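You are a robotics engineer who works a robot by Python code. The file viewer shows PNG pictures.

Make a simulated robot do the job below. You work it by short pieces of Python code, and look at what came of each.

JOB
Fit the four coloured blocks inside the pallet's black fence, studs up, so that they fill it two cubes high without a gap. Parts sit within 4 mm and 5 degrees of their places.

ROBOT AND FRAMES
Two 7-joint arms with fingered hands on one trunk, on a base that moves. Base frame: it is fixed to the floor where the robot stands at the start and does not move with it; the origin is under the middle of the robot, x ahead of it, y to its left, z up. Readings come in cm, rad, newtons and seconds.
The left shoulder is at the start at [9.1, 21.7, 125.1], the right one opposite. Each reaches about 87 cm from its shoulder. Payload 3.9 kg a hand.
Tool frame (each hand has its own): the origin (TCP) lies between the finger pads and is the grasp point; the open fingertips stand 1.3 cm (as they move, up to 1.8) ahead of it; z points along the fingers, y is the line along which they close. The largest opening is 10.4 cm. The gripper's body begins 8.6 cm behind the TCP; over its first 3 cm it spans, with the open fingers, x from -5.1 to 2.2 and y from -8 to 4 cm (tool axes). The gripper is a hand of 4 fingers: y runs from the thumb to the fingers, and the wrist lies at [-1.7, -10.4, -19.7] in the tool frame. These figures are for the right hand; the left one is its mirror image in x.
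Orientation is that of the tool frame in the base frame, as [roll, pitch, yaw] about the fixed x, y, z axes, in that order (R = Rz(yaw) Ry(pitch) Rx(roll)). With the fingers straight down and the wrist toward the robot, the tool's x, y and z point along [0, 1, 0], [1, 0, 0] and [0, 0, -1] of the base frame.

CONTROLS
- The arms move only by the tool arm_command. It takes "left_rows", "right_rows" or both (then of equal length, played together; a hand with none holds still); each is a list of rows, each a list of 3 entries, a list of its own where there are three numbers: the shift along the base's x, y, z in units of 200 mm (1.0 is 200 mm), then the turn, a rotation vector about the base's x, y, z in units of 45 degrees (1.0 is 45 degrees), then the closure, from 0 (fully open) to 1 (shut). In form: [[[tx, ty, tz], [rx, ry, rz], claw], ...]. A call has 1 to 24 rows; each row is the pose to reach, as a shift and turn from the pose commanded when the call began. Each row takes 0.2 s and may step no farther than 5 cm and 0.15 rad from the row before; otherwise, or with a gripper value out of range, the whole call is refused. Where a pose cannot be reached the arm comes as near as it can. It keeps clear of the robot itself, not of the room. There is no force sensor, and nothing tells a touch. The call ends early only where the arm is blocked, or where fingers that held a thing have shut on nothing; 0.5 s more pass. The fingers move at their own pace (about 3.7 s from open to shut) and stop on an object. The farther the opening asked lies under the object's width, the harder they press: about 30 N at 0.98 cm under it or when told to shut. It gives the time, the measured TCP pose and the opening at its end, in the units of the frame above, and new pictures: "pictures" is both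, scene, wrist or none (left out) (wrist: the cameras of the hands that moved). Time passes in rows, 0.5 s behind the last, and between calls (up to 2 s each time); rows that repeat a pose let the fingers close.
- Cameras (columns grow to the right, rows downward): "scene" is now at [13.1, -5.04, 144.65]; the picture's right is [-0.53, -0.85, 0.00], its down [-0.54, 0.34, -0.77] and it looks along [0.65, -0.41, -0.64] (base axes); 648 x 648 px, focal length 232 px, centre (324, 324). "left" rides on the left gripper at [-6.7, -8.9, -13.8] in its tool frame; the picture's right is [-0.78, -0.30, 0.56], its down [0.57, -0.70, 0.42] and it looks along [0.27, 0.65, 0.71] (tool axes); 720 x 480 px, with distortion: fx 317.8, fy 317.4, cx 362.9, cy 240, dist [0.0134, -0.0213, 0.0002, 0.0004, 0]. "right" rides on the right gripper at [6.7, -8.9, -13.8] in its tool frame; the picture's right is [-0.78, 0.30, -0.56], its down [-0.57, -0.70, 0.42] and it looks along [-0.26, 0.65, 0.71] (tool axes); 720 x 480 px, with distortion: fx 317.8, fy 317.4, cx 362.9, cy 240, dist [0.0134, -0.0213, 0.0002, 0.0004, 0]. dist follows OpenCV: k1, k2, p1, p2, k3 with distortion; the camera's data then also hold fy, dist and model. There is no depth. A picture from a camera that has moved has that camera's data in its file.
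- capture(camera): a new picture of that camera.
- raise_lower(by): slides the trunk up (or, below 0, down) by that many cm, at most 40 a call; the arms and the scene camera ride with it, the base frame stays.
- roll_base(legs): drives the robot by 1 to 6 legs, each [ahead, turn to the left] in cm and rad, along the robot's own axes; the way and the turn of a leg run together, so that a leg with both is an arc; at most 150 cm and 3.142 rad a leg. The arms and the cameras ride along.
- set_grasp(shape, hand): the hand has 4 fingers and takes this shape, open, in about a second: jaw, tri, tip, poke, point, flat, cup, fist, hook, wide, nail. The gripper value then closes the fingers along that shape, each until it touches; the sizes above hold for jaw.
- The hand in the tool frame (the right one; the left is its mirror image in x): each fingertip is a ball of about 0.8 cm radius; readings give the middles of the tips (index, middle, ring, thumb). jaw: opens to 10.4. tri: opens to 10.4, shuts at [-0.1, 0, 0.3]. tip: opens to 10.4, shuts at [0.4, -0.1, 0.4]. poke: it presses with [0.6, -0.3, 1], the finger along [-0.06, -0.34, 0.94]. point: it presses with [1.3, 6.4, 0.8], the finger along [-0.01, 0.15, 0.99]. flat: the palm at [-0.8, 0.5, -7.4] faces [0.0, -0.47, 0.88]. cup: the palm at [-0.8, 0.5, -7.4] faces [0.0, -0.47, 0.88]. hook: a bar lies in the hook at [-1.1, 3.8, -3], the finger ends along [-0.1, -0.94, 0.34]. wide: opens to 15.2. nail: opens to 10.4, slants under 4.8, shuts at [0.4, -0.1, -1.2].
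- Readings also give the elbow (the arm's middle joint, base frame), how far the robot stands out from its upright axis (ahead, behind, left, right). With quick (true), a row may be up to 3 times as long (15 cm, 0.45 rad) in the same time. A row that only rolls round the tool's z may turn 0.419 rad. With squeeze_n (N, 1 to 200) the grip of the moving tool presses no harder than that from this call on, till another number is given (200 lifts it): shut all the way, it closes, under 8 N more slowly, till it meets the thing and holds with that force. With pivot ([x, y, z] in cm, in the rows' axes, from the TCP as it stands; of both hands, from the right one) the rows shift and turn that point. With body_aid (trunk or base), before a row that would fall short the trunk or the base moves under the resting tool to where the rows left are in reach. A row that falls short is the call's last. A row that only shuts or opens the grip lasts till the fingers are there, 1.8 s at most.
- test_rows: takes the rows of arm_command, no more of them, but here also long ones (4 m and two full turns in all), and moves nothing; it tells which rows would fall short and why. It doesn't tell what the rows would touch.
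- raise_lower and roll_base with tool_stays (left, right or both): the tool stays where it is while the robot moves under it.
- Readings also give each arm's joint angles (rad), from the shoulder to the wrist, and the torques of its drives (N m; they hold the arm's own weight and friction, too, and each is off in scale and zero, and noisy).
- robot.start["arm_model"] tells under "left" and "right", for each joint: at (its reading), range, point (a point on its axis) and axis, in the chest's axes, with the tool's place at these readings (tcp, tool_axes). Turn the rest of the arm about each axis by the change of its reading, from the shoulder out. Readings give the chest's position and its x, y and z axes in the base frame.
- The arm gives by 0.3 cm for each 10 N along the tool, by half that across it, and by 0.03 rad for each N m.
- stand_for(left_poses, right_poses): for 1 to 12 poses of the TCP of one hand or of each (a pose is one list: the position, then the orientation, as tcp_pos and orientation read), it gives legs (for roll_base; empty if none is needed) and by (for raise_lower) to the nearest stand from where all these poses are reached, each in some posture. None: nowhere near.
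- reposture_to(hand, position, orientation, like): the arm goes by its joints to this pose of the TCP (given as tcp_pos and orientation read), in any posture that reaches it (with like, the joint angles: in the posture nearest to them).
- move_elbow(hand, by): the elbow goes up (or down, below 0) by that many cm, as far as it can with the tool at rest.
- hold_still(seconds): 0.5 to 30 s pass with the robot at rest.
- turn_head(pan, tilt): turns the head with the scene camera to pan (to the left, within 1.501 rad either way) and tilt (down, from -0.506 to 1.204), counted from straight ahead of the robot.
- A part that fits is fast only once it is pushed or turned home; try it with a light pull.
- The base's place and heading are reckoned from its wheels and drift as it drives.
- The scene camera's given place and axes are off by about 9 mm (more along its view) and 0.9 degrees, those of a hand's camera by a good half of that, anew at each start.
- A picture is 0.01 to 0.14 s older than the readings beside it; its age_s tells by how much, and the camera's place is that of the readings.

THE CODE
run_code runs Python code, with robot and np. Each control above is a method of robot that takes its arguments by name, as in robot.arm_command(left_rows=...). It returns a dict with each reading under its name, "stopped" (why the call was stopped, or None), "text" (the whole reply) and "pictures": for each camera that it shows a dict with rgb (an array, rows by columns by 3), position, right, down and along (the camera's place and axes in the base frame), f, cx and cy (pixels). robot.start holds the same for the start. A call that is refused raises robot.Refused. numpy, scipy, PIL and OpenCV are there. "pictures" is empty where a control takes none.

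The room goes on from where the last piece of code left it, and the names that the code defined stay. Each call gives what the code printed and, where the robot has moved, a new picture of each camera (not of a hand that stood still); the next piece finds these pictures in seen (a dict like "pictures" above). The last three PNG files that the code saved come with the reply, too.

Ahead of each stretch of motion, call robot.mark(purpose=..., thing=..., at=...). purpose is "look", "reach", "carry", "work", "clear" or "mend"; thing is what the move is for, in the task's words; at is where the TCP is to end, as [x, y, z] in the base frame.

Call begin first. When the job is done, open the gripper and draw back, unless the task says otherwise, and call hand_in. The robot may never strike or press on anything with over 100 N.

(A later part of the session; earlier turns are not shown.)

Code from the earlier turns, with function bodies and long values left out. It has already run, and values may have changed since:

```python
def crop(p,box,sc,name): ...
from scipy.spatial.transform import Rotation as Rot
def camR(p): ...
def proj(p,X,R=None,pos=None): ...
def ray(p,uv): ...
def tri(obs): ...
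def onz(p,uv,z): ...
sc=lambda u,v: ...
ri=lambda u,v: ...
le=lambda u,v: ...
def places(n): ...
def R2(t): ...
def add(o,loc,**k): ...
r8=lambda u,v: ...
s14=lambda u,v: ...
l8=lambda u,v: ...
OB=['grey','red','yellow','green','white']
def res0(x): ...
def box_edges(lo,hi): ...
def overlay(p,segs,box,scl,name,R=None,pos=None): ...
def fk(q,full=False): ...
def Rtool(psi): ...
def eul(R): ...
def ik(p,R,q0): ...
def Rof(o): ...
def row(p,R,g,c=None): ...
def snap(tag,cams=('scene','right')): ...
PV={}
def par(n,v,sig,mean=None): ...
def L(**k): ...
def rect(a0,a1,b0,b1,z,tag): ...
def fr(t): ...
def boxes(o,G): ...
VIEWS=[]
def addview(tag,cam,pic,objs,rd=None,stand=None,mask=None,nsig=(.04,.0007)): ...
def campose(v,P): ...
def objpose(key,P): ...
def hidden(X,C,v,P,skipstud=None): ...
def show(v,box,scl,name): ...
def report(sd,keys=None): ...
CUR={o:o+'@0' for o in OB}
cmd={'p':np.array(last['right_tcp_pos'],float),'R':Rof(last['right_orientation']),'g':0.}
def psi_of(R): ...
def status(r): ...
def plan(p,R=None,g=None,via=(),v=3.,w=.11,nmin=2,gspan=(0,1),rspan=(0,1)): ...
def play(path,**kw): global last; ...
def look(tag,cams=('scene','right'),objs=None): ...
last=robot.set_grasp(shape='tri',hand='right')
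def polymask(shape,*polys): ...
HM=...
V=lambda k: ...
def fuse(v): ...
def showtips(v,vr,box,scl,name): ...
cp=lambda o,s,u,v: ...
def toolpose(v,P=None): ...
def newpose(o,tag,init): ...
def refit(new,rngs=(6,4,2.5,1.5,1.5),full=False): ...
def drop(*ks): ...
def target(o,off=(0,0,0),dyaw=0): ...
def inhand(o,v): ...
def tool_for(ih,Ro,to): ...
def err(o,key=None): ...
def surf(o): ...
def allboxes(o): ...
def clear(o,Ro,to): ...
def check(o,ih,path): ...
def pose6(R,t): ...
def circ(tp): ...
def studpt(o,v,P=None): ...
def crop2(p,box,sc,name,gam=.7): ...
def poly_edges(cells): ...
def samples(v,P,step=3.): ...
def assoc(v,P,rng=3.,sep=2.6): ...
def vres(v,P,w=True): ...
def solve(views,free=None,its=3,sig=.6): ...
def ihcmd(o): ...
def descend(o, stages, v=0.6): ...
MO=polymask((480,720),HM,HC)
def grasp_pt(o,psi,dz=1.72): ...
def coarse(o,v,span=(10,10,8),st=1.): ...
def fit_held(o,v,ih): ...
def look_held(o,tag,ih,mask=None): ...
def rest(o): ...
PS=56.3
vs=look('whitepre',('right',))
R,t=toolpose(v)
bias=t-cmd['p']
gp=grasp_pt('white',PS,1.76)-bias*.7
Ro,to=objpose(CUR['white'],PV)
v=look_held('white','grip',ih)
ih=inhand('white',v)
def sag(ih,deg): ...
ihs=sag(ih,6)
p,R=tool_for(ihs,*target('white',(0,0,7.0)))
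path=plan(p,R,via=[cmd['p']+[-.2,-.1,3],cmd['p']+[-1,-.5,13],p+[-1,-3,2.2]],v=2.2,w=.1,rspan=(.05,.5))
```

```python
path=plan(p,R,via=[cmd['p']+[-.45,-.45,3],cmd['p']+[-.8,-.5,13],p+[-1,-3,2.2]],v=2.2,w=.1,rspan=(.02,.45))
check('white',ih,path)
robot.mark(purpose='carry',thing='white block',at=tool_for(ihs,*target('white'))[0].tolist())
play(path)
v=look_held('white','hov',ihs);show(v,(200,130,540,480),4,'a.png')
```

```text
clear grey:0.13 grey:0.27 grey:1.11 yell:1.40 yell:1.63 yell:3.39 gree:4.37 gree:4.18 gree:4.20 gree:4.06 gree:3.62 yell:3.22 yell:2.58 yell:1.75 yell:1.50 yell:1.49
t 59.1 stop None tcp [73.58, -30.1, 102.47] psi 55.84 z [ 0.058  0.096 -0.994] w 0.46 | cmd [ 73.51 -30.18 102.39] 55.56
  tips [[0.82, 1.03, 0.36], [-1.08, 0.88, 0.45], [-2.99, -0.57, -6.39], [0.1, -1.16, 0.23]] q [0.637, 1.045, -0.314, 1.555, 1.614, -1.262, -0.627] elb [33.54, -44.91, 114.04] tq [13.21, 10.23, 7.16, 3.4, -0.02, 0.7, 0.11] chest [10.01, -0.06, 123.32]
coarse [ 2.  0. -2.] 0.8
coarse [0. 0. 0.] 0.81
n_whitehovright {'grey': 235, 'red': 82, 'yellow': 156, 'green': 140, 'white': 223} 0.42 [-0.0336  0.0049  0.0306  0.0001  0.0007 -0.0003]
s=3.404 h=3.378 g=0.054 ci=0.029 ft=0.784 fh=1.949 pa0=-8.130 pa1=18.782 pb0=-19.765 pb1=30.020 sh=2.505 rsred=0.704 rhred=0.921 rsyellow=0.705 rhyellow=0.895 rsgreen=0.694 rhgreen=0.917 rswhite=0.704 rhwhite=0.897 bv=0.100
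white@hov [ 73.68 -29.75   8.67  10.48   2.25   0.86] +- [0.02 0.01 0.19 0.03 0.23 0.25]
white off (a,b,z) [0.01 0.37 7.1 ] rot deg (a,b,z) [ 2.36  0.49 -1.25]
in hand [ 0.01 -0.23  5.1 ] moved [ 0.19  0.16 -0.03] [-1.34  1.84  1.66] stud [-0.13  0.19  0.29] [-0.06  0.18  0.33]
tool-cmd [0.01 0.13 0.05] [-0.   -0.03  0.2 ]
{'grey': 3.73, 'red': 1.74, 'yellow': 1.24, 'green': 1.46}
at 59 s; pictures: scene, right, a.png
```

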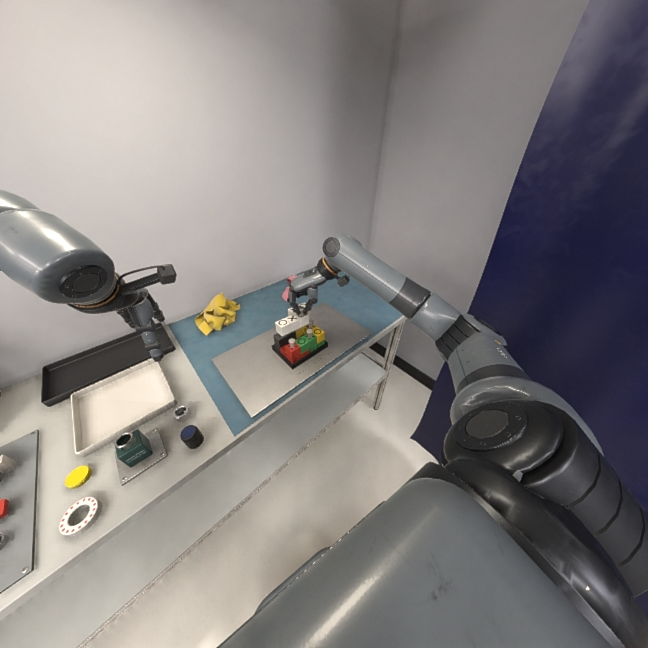

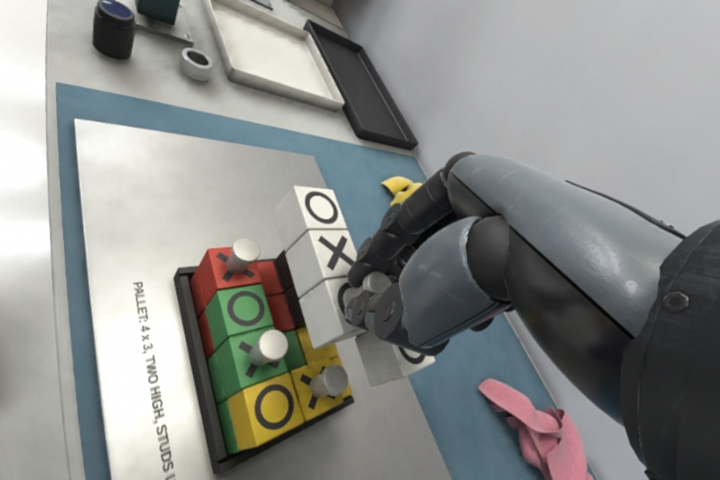

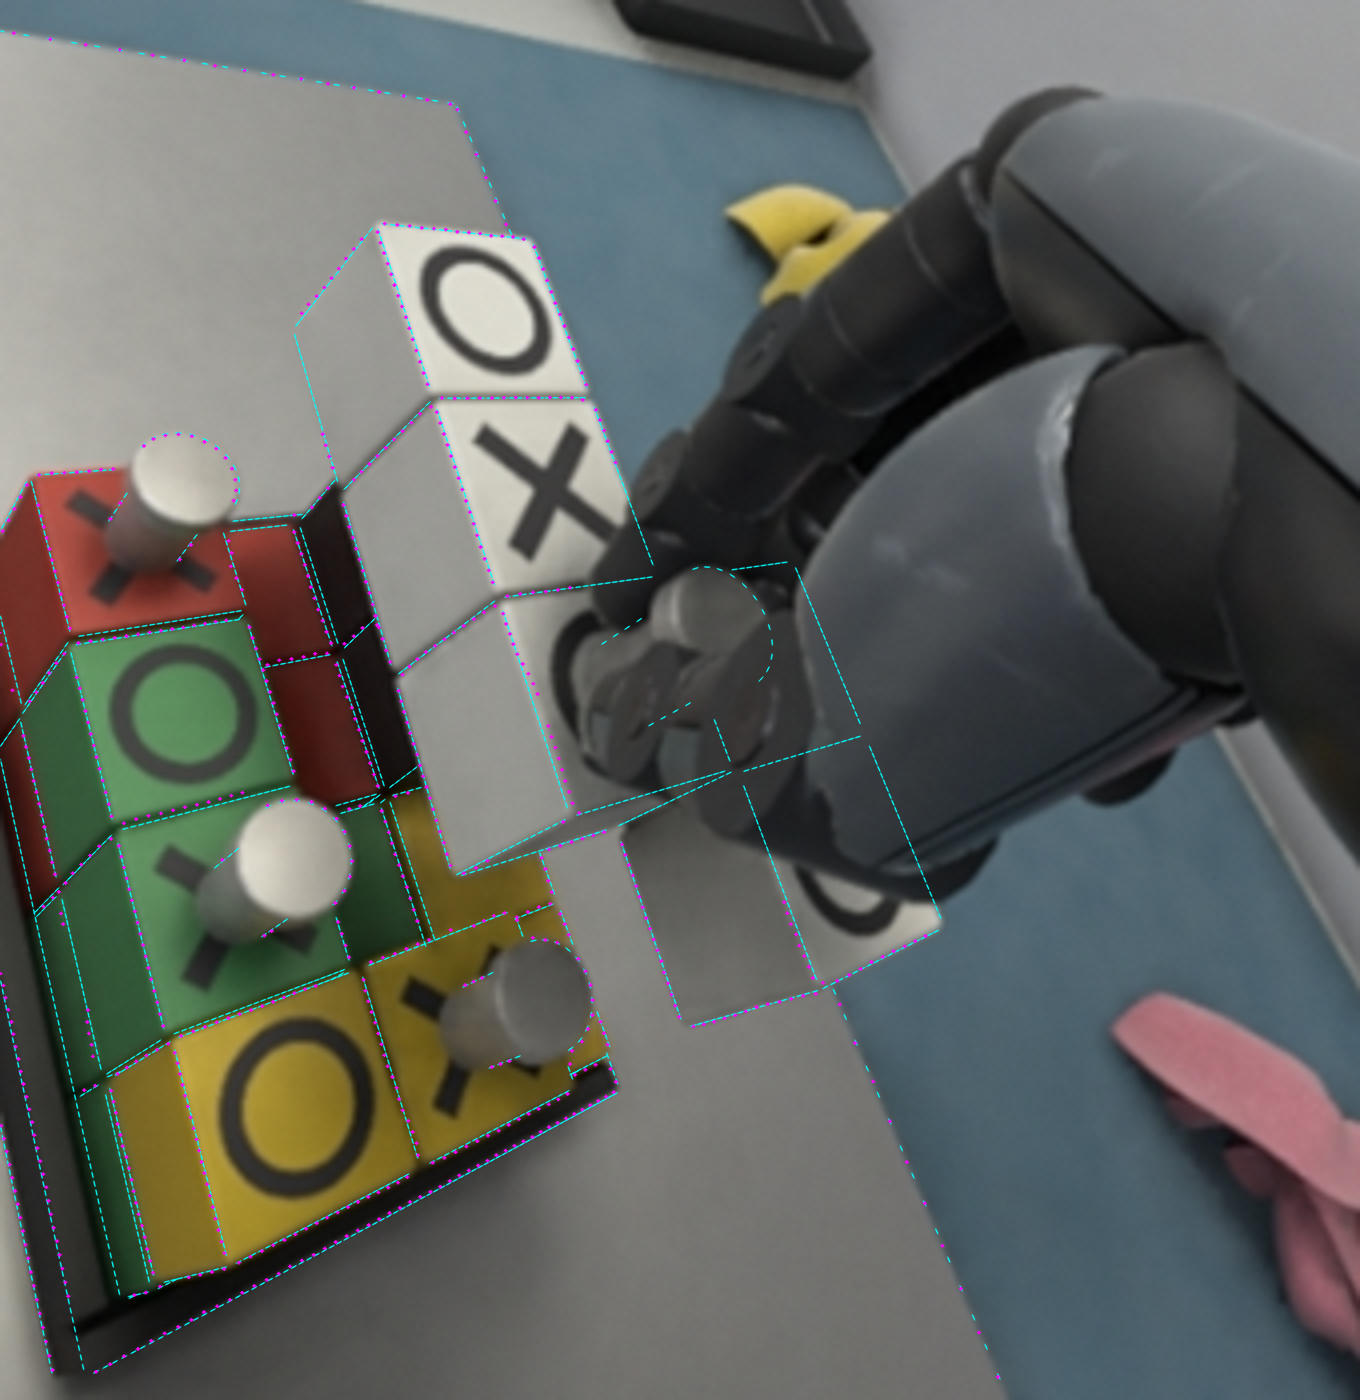

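```python
for w in VIEWS[-10:]: assoc(w,PV,1.5)
sd=solve(VIEWS,its=2);report(sd,['cam_right','z0']+list(CUR.values()));[err(o) for o in OB[1:]]
ih=inhand('white',v)
play(descend('white',[(0,0,6.1),(0.01,0,3.75)],v=.7))
v=look_held('white','lev',ih);show(v,(160,130,500,480),4,'a.png')
```

```text
s=3.403 h=3.380 g=0.054 ci=0.031 ft=0.785 fh=1.948 pa0=-7.820 pa1=18.782 pb0=-19.822 pb1=30.020 sh=2.503 rsred=0.706 rhred=0.920 rsyellow=0.704 rhyellow=0.899 rsgreen=0.695 rhgreen=0.917 rswhite=0.704 rhwhite=0.899 bv=0.099
cam_right [-0.09  0.35 -0.63 -0.16 -0.26  0.51] +- [0.02 0.02 0.03 0.03 0.03 0.04]
z0 [86.87] +- [0.03]
grey@0 [ 70.97 -34.05   9.91] +- [0.02 0.02 0.05]
red@put [ 69.24 -24.04  10.36] +- [0.02 0.01 0.06]
yellow@put [ 74.37 -33.46 -80.12] +- [0.02 0.02 0.1 ]
green@put [ 70.35 -30.76  99.93] +- [0.02 0.02 0.06]
white@hov [ 73.67 -29.76   8.67  10.49   2.25   0.86] +- [0.02 0.02 0.19 0.03 0.23 0.25]
red off (a,b,z) [ 0.01 -0.05  0.  ] rot deg (a,b,z) [0.   0.   0.45]
yellow off (a,b,z) [ 0.05 -0.    0.  ] rot deg (a,b,z) [ 0.    0.   -0.03]
green off (a,b,z) [-0.04 -0.06  0.  ] rot deg (a,b,z) [0.   0.   0.02]
white off (a,b,z) [-0.    0.35  7.11] rot deg (a,b,z) [ 2.36  0.49 -1.23]
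clear yell:0.99 yell:0.84 yell:0.81 yell:0.81 yell:0.82 yell:0.38
t 60.7 stop None tcp [73.42, -30.17, 99.04] psi 56.83 z [ 0.074  0.062 -0.995] w 0.45 | cmd [ 73.51 -30.33  99.04] 56.99
  tips [[0.81, 0.87, 0.42], [-1.08, 0.88, 0.45], [-2.99, -0.57, -6.39], [0.1, -1.16, 0.23]] q [0.597, 1.025, -0.34, 1.555, 1.569, -1.215, -0.675] elb [33.1, -44.81, 112.83] tq [13.19, 10.24, 7.06, 3.62, -0.16, 0.64, 0.17] chest [9.91, -0.13, 123.19]
coarse [ 1. -1.  1.] 0.86
coarse [-0.5  0.  -0.5] 0.88
n_whitelevright {'grey': 255, 'red': 60, 'yellow': 139, 'green': 152, 'white': 186} 0.44 [ 0.0206  0.0027  0.0085  0.0001 -0.0002  0.0006]
s=3.403 h=3.380 g=0.054 ci=0.031 ft=0.785 fh=1.948 pa0=-7.820 pa1=18.782 pb0=-19.822 pb1=30.020 sh=2.503 rsred=0.706 rhred=0.920 rsyellow=0.704 rhyellow=0.899 rsgreen=0.695 rhgreen=0.917 rswhite=0.704 rhwhite=0.899 bv=0.099
white@lev [ 73.72 -30.11   9.99   7.09   0.44  -0.25] +- [0.02 0.01 0.19 0.03 0.24 0.27]
white off (a,b,z) [-0.01 -0.    3.71] rot deg (a,b,z) [ 0.39 -0.32  0.08]
in hand [ 0.   -0.22  5.11] moved [-0.01  0.01  0.01] [-0.29  0.04 -0.44] stud [-0.13  0.18  0.3 ] [-0.14  0.13  0.29]
tool-cmd [-0.04  0.09  0.02] [ 0.2  -0.11 -0.16]
{'grey': 0.36, 'red': 0.36, 'yellow': 0.31, 'green': 0.34}
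at 61 s; pictures: scene, right, a.png
```

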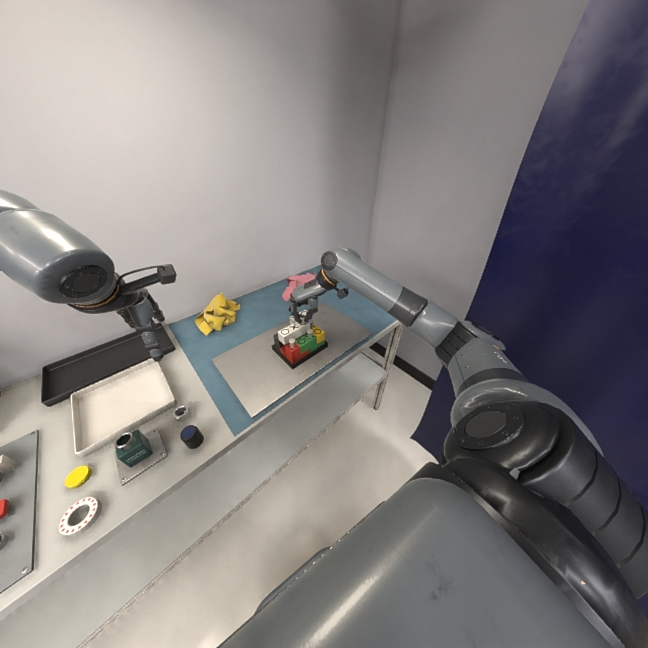

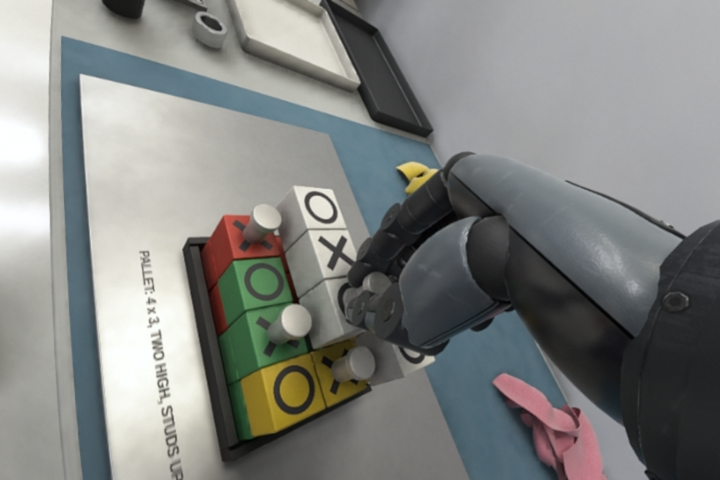

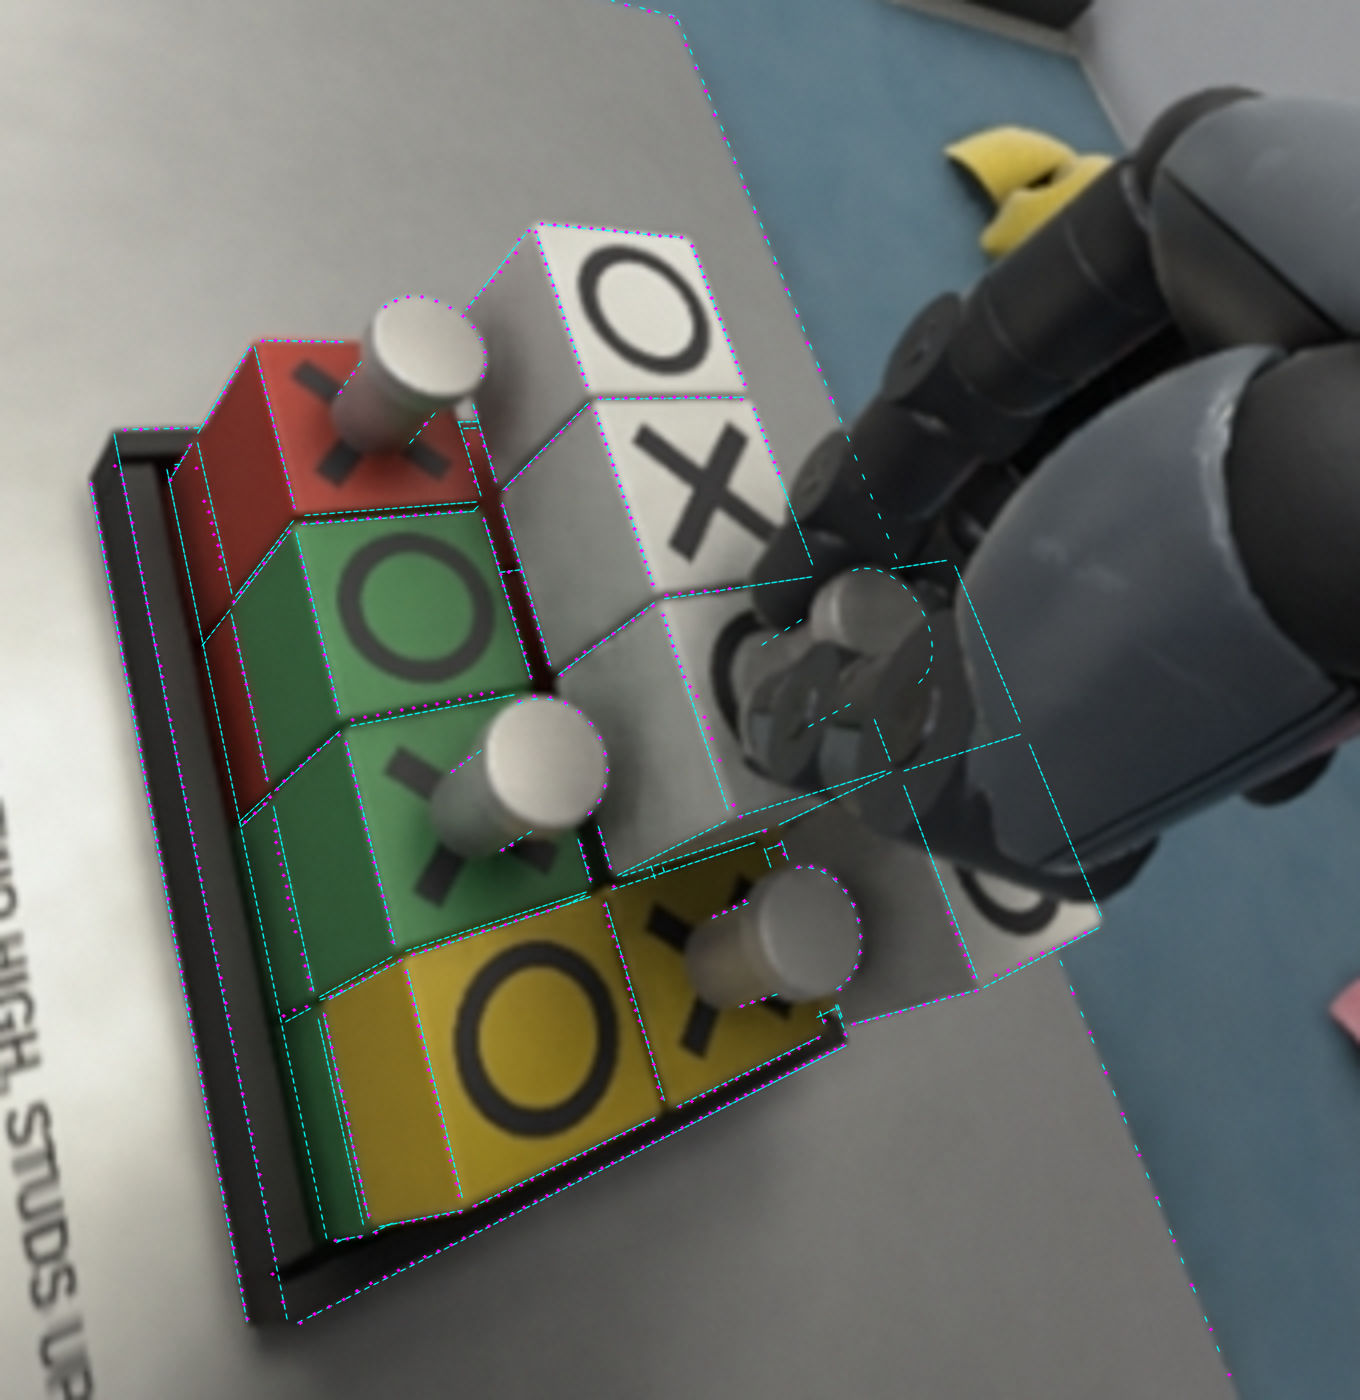

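```python
ih=inhand('white',v)
play(descend('white',[(0.03,0,3.45),(0.03,0,2.5)],v=.35)[1:])
v=look_held('white','ent',ih);show(v,(160,130,500,480),4,'a.png')
q=PV[CUR['white']]
if abs(q[3]-PV['G'][2]-2.5)<.25 and np.degrees(np.hypot(q[4],q[5]))<1.5:
    ih=inhand('white',v)
    play(descend('white',[(0.02,0,1.5),(0.02,0,-.04)],v=.55))
    v=look_held('white','in',ih);show(v,(160,130,500,480),4,'b.png')
```

```text
clear yell:0.20 grey:0.10 grey:0.08 grey:0.08 grey:0.08
t 61.8 stop None tcp [73.8, -30.35, 98.01] psi 56.73 z [ 0.065  0.055 -0.996] w 0.45 | cmd [ 73.58 -30.28  97.84] 56.91
  tips [[0.81, 0.87, 0.42], [-1.08, 0.88, 0.45], [-2.99, -0.57, -6.39], [0.1, -1.16, 0.23]] q [0.599, 1.011, -0.358, 1.539, 1.555, -1.208, -0.686] elb [32.88, -44.45, 112.62] tq [13.2, 9.45, 6.99, 3.54, -0.16, 0.69, 0.1] chest [9.9, -0.12, 123.18]
coarse [ 1. -2.  0.] 0.87
coarse [ 0.5 -0.5  0.5] 0.88
n_whiteentright {'grey': 273, 'red': 62, 'yellow': 142, 'green': 155, 'white': 152} 0.42 [-0.0896 -0.0397  0.0034  0.0005 -0.0012 -0.0007]
s=3.403 h=3.380 g=0.054 ci=0.031 ft=0.785 fh=1.948 pa0=-7.820 pa1=18.782 pb0=-19.822 pb1=30.020 sh=2.503 rsred=0.706 rhred=0.920 rsyellow=0.704 rhyellow=0.899 rsgreen=0.695 rhgreen=0.917 rswhite=0.704 rhwhite=0.899 bv=0.099
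white@ent [ 73.82 -30.14   9.85   5.93   0.18   0.22] +- [0.03 0.01 0.22 0.03 0.25 0.37]
white off (a,b,z) [ 0.08 -0.04  2.55] rot deg (a,b,z) [ 0.21  0.19 -0.05]
in hand [ 0.   -0.21  5.13] moved [-0.    0.01  0.02] [-0.14  0.05  0.11] stud [-0.14  0.18  0.32] [-0.14  0.13  0.3 ]
tool-cmd [0.03 0.04 0.1 ] [ 0.23  0.14 -0.11]
{'grey': 0.02, 'red': 0.16, 'yellow': 0.06, 'green': 0.22}
clear grey:0.05 yell:0.08 yell:0.08 yell:0.08 red:-0.04
t 63.4 stop None tcp [73.55, -30.24, 95.36] psi 56.78 z [ 0.074  0.049 -0.996] w 0.45 | cmd [ 73.49 -30.24  95.25] 56.99
  tips [[0.81, 0.87, 0.42], [-1.08, 0.88, 0.45], [-2.99, -0.57, -6.39], [0.1, -1.16, 0.23]] q [0.564, 0.99, -0.372, 1.532, 1.531, -1.166, -0.712] elb [32.23, -44.08, 111.41] tq [12.66, 9.97, 6.84, 3.8, -0.16, 0.52, 0.18] chest [9.88, -0.12, 123.19]
coarse [0. 0. 0.] 0.91
coarse [ 0.5  2.  -0.5] 0.93
n_whiteinright {'grey': 297, 'red': 78, 'yellow': 142, 'green': 152, 'white': 49} 0.39 [-0.0821 -0.0674  0.0466  0.0012 -0.0005 -0.0003]
s=3.403 h=3.380 g=0.054 ci=0.031 ft=0.785 fh=1.948 pa0=-7.820 pa1=18.782 pb0=-19.822 pb1=30.020 sh=2.503 rsred=0.706 rhred=0.920 rsyellow=0.704 rhyellow=0.899 rsgreen=0.695 rhgreen=0.917 rswhite=0.704 rhwhite=0.899 bv=0.099
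white@in [ 73.76 -30.02   9.83   3.31   0.18  -0.58] +- [0.08 0.03 0.41 0.06 0.46 1.39]
white off (a,b,z) [ 0.03  0.08 -0.07] rot deg (a,b,z) [ 0.08 -0.6  -0.07]
in hand [-0.01 -0.12  5.16] moved [-0.01  0.09  0.02] [-0.42 -0.14  0.06] stud [-0.14  0.23  0.34] [-0.14  0.13  0.32]
tool-cmd [-0.05  0.07  0.08] [ 0.13 -0.1  -0.13]
{'grey': 0.03, 'red': -0.08, 'yellow': -0.06, 'green': -0.09}
at 63 s; pictures: scene, right, a.png, b.png
```

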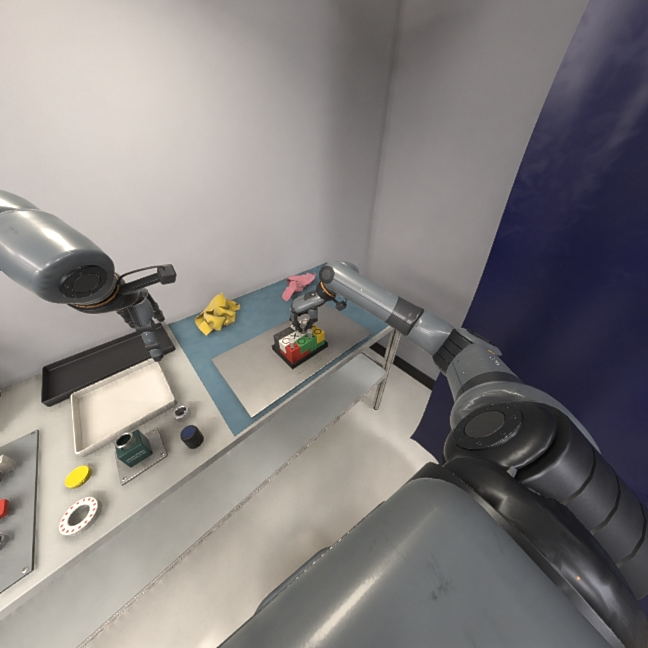

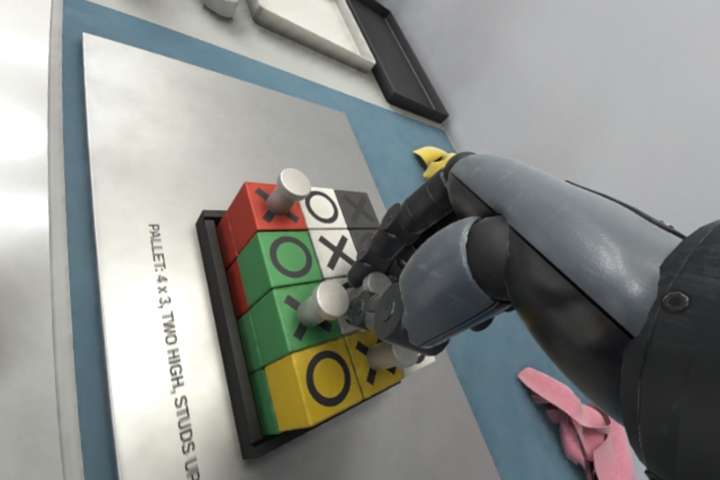

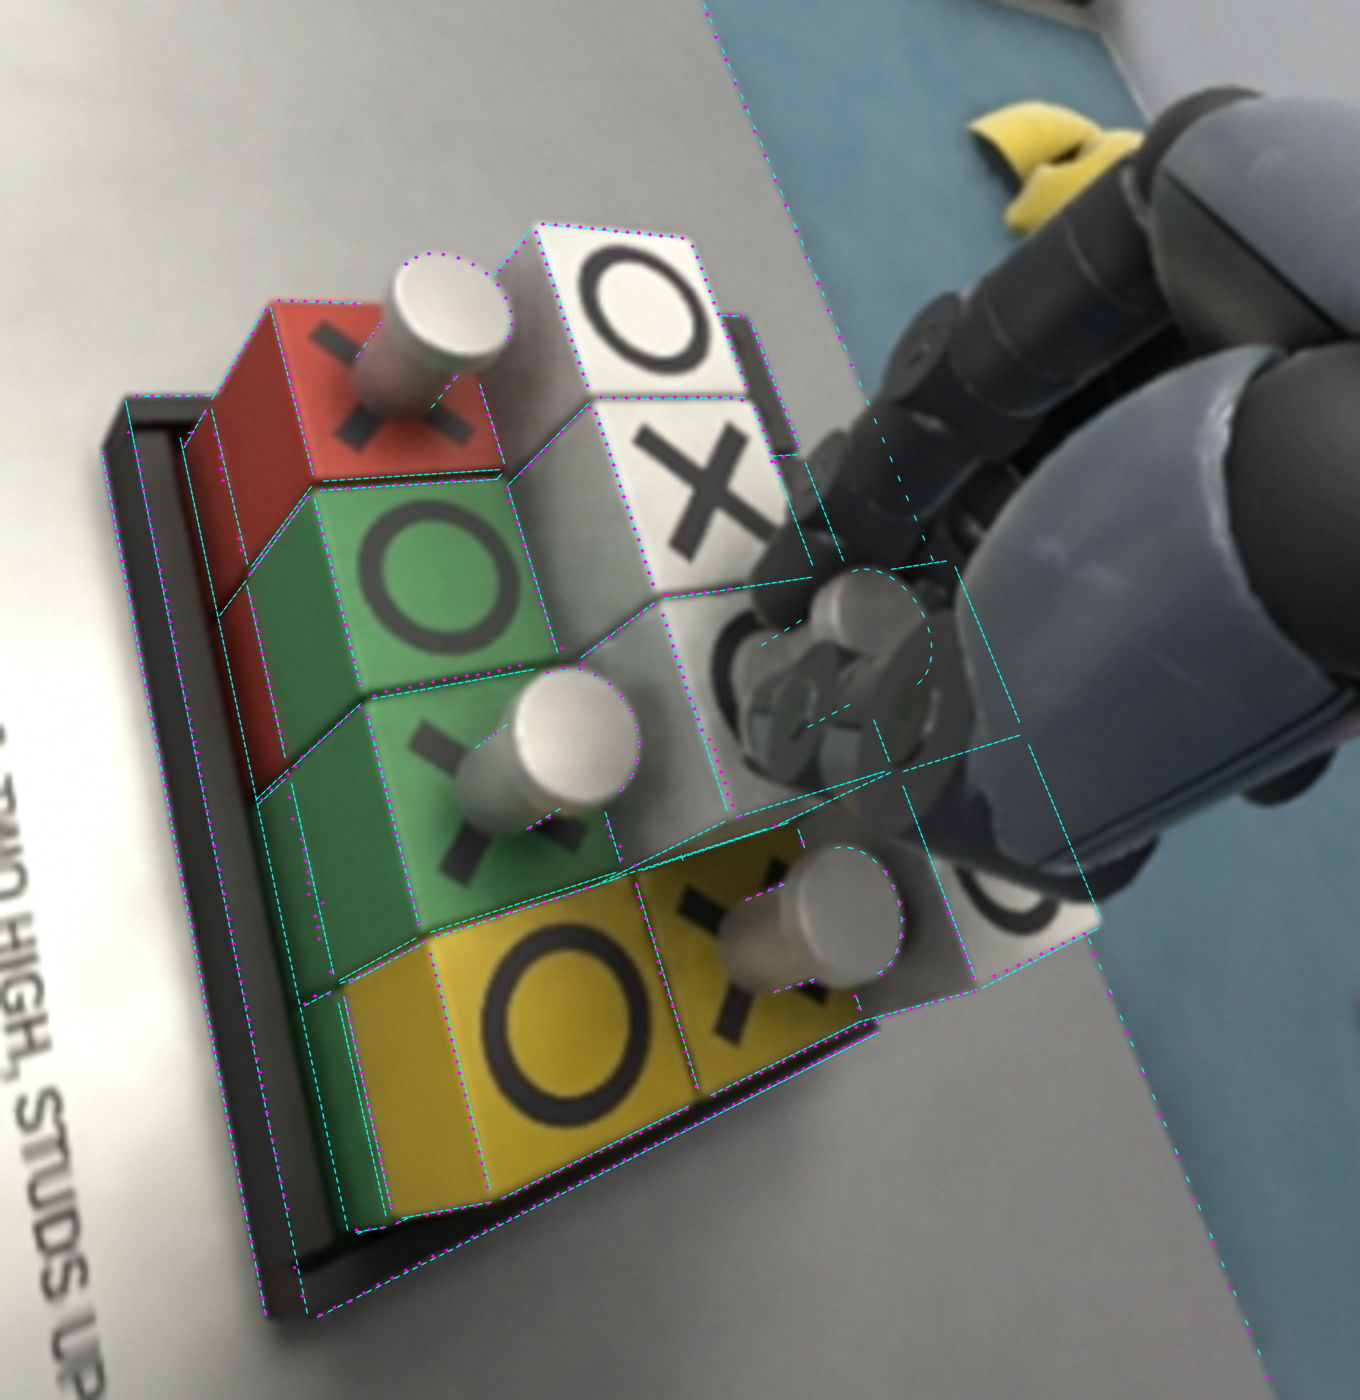

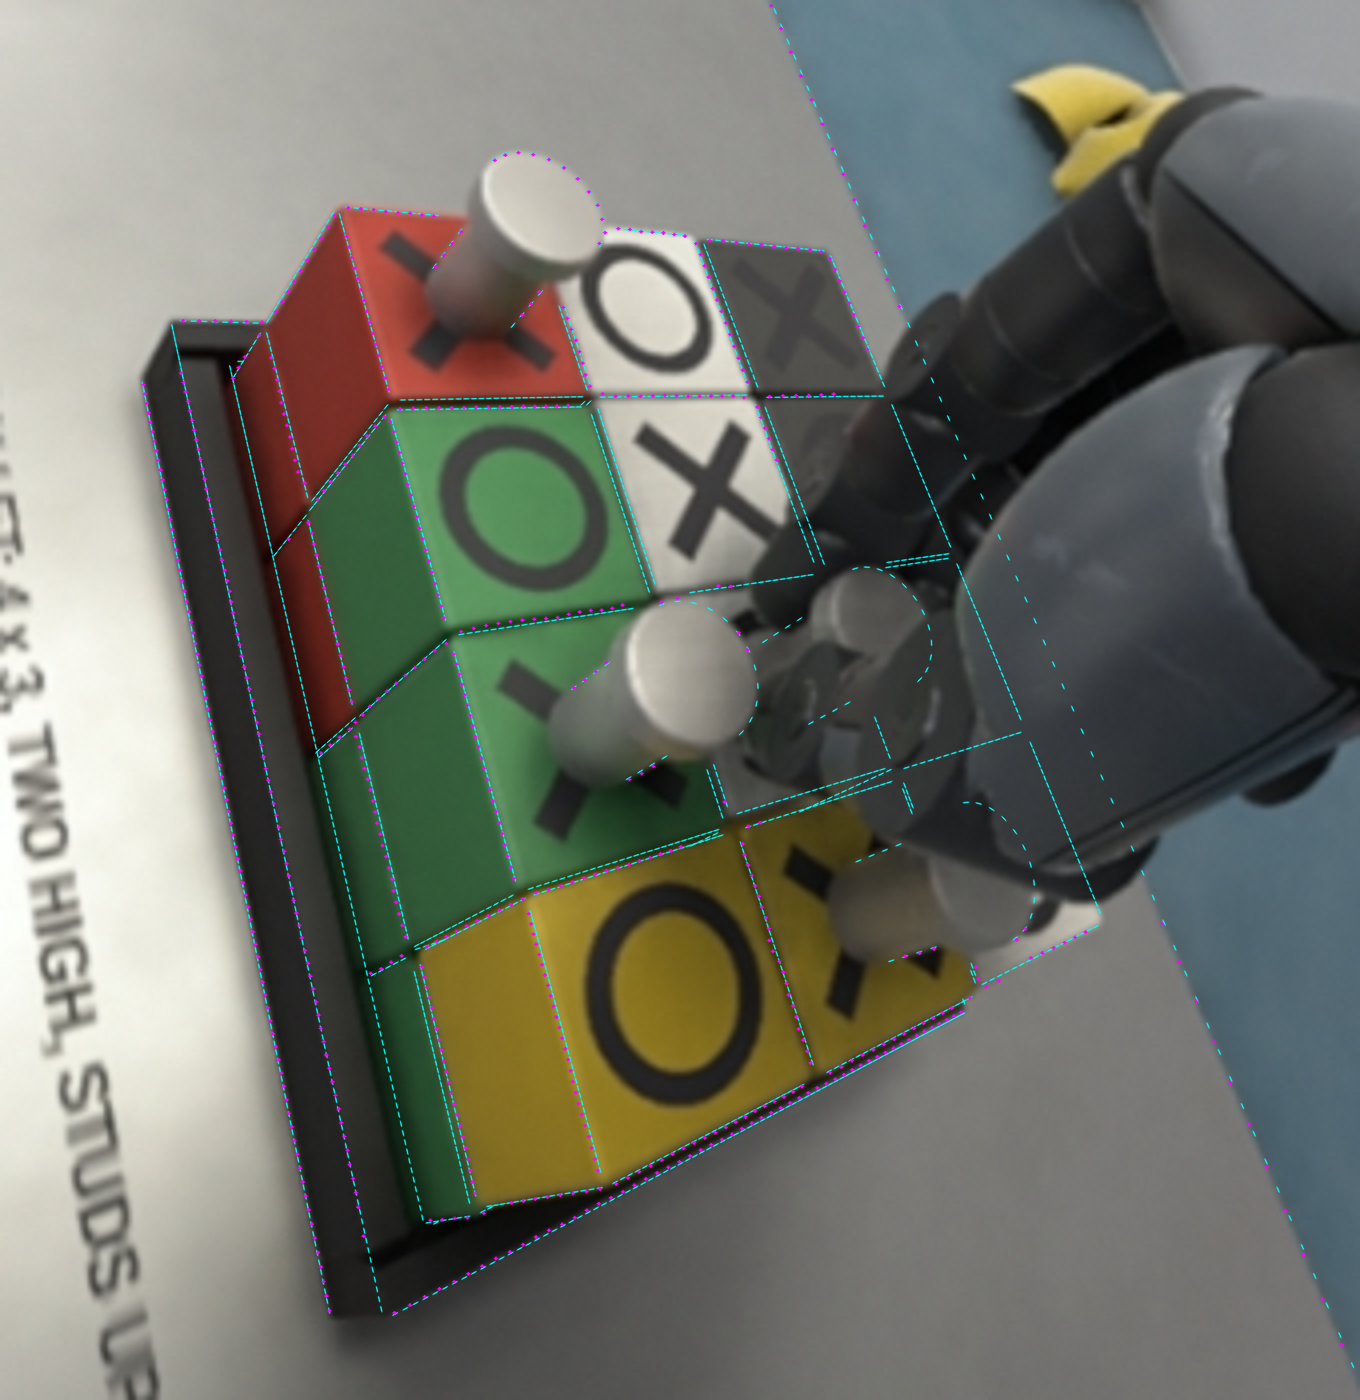

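```python
end=np.array([66,-40,110.])
robot.mark(purpose='clear',thing='white block',at=end.tolist())
play([(cmd['p'],cmd['R'],.73)]);assert last['right_grip_width']>2.4
play(plan(end,Rtool(45),0.,via=[cmd['p']+[0,0,3.5],cmd['p']+[0,0,8]],v=2.2,nmin=16,rspan=(.3,1),gspan=(.3,1)))
for o in OB[1:]: newpose(o,'end',PV[CUR[o]])
vs=look('end');vs[1]['mask']=polymask((480,720),HM,[(305,400),(320,432),(400,385),(340,345)])
refit(vs,(3,2,1.5,1.5));[err(o) for o in OB[1:]]
c=proj(vs[1]['p'],[73.5,-28.5,91])[0].astype(int);crop(vs[1]['p'],(c[0]-100,c[1]-100,c[0]+100,c[1]+100),5,'a.png');crop(vs[0]['p'],(255,305,345,380),10,'b.png')
```

```text
t 64.9 stop None tcp [73.56, -30.25, 95.33] psi 56.79 z [ 0.076  0.048 -0.996] w 3.02 | cmd [ 73.49 -30.24  95.25] 56.99
  tips [[0.94, 2.21, 0.34], [-1.08, 2.19, 0.36], [-2.98, -0.66, -5.43], [0.0, -2.24, 0.18]] q [0.565, 0.988, -0.372, 1.529, 1.531, -1.166, -0.716] elb [32.23, -44.08, 111.41] tq [12.35, 9.25, 6.12, 3.11, -0.21, 0.42, 0.09] chest [9.94, -0.13, 123.18]
t 68.7 stop None tcp [66.02, -39.9, 110.14] psi 45.16 z [ 0.003  0.    -1.   ] w 10.3 | cmd [ 66. -40. 110.] 45.00
  tips [[1.21, 5.76, 0.27], [-1.12, 5.95, 0.37], [-2.98, -0.8, -5.4], [0.01, -6.0, 0.04]] q [0.408, 1.381, -0.056, 1.735, 1.754, -1.342, -0.463] elb [25.95, -50.07, 119.86] tq [9.93, 11.15, 6.51, 0.98, -0.36, 0.38, 0.11] chest [10.02, -0.17, 123.13]
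n_endscene {'grey': 51, 'red': 18, 'yellow': 24, 'green': 30, 'white': 23} 0.44 [ 0.01    0.0042  0.0006 -0.0002  0.0004 -0.0001]
n_endright {'grey': 168, 'red': 39, 'yellow': 64, 'green': 86, 'white': 59} 0.47 [ 0.0043  0.0272 -0.0107 -0.0006  0.0001 -0.0002]
s=3.403 h=3.380 g=0.054 ci=0.031 ft=0.785 fh=1.948 pa0=-7.820 pa1=18.782 pb0=-19.822 pb1=30.020 sh=2.503 rsred=0.706 rhred=0.920 rsyellow=0.704 rhyellow=0.899 rsgreen=0.695 rhgreen=0.917 rswhite=0.704 rhwhite=0.899 bv=0.099
green@end [ 70.33 -30.77  99.54   0.02   0.16  -0.11] +- [0.09 0.1  0.68 0.12 0.68 0.59]
red@end [ 69.34 -23.91  11.41   0.02   1.11  -0.66] +- [0.11 0.14 1.61 0.12 1.15 0.99]
white@end [ 73.72 -30.09  10.23   3.38   0.16   0.23] +- [0.09 0.06 0.46 0.12 0.57 0.74]
yellow@end [ 74.36 -33.48 -79.63   0.15  -0.2   -0.81] +- [0.1  0.07 0.38 0.13 0.66 0.84]
red off (a,b,z) [0.14 0.06 0.02] rot deg (a,b,z) [ 0.97 -0.86  1.5 ]
yellow off (a,b,z) [ 0.04 -0.03  0.15] rot deg (a,b,z) [-0.34 -0.76  0.46]
green off (a,b,z) [-0.06 -0.06  0.02] rot deg (a,b,z) [ 0.13 -0.14 -0.37]
white off (a,b,z) [-0.01  0.02 -0.  ] rot deg (a,b,z) [0.19 0.2  0.32]
at 69 s; pictures: scene, right, a.png, b.png
```

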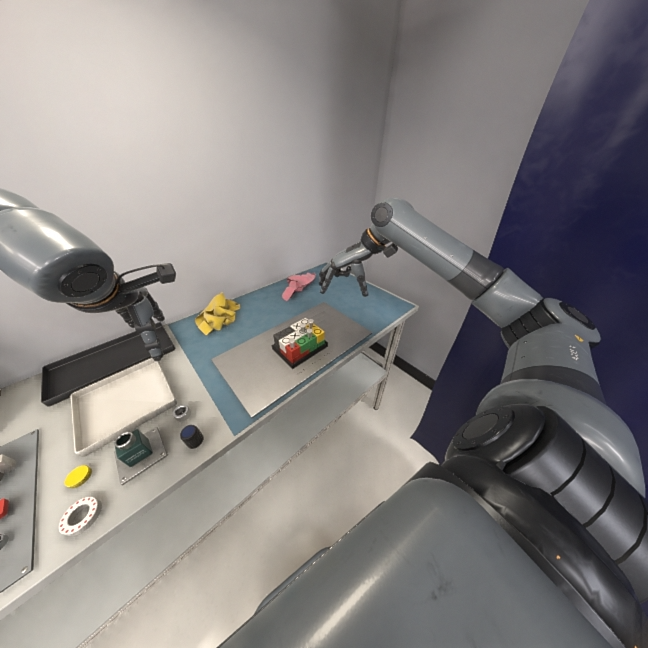

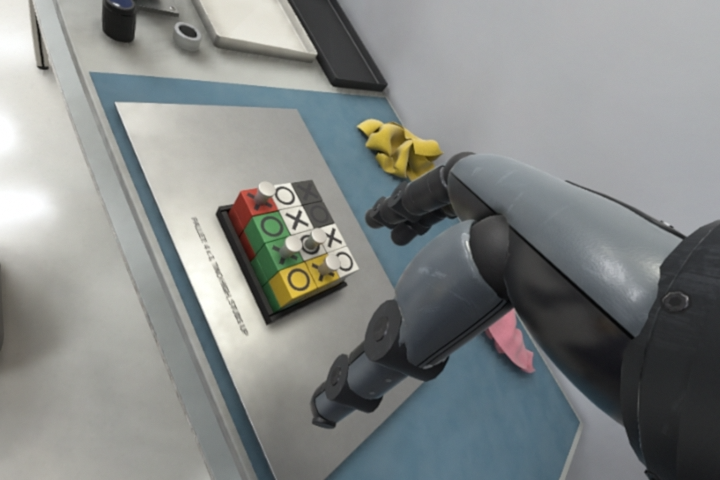

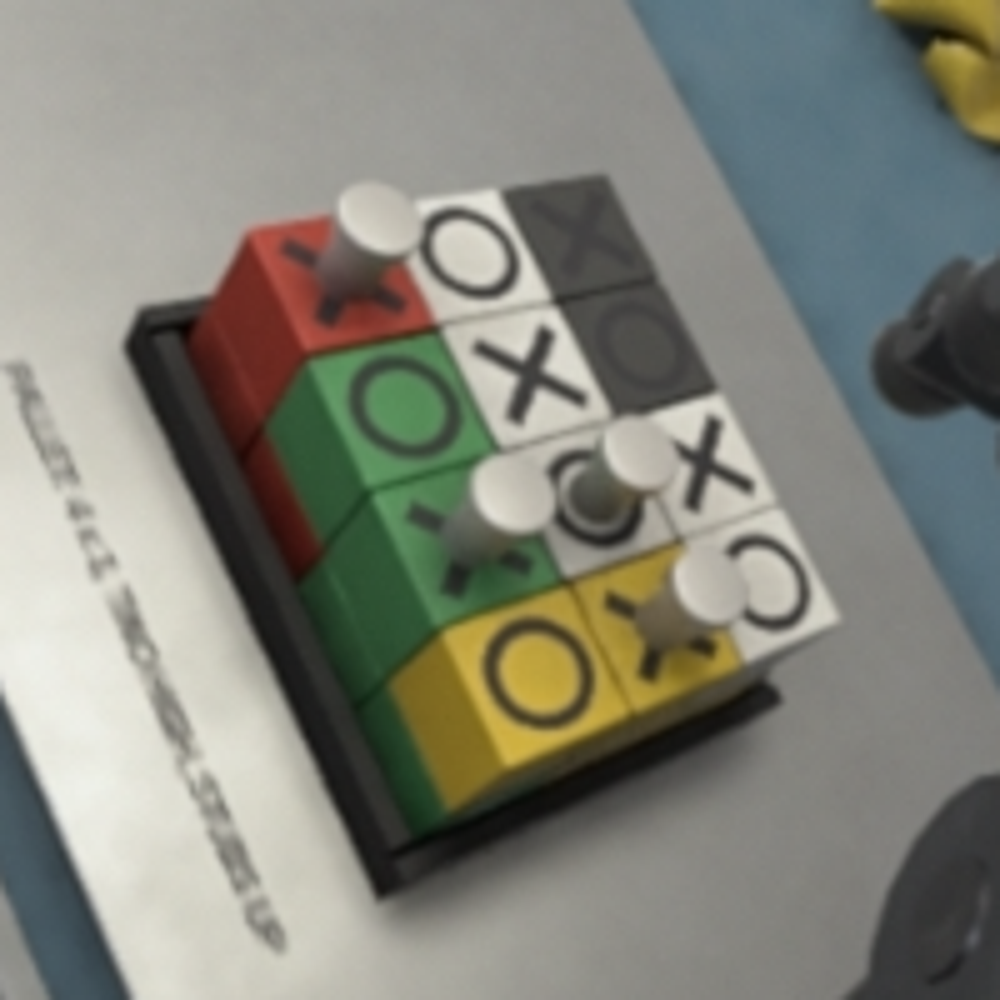

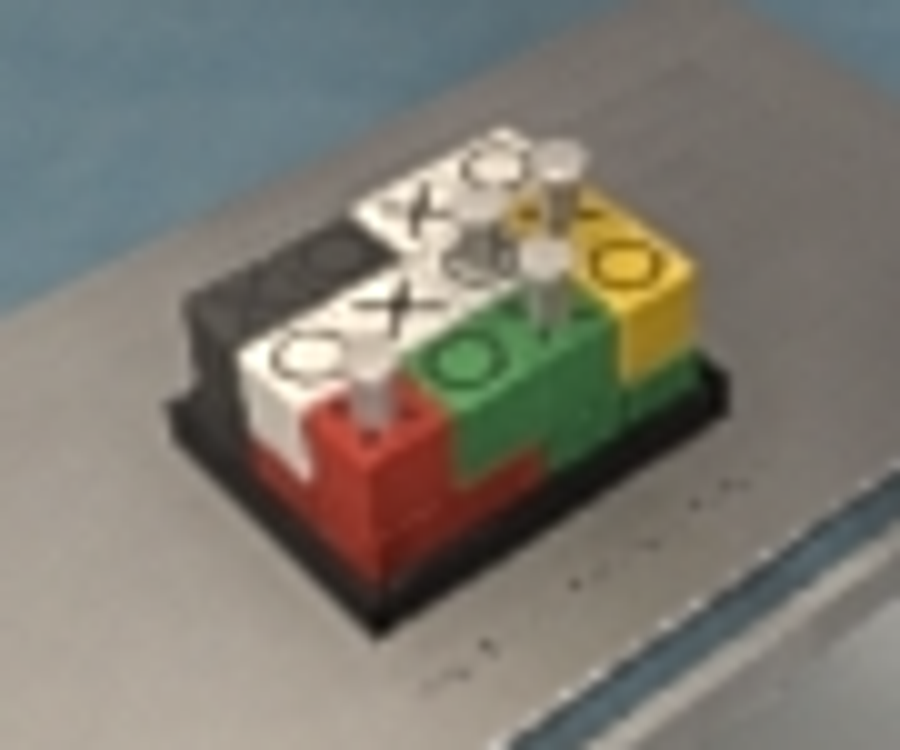

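Request:
hand_in()

```text
Handed in.
```

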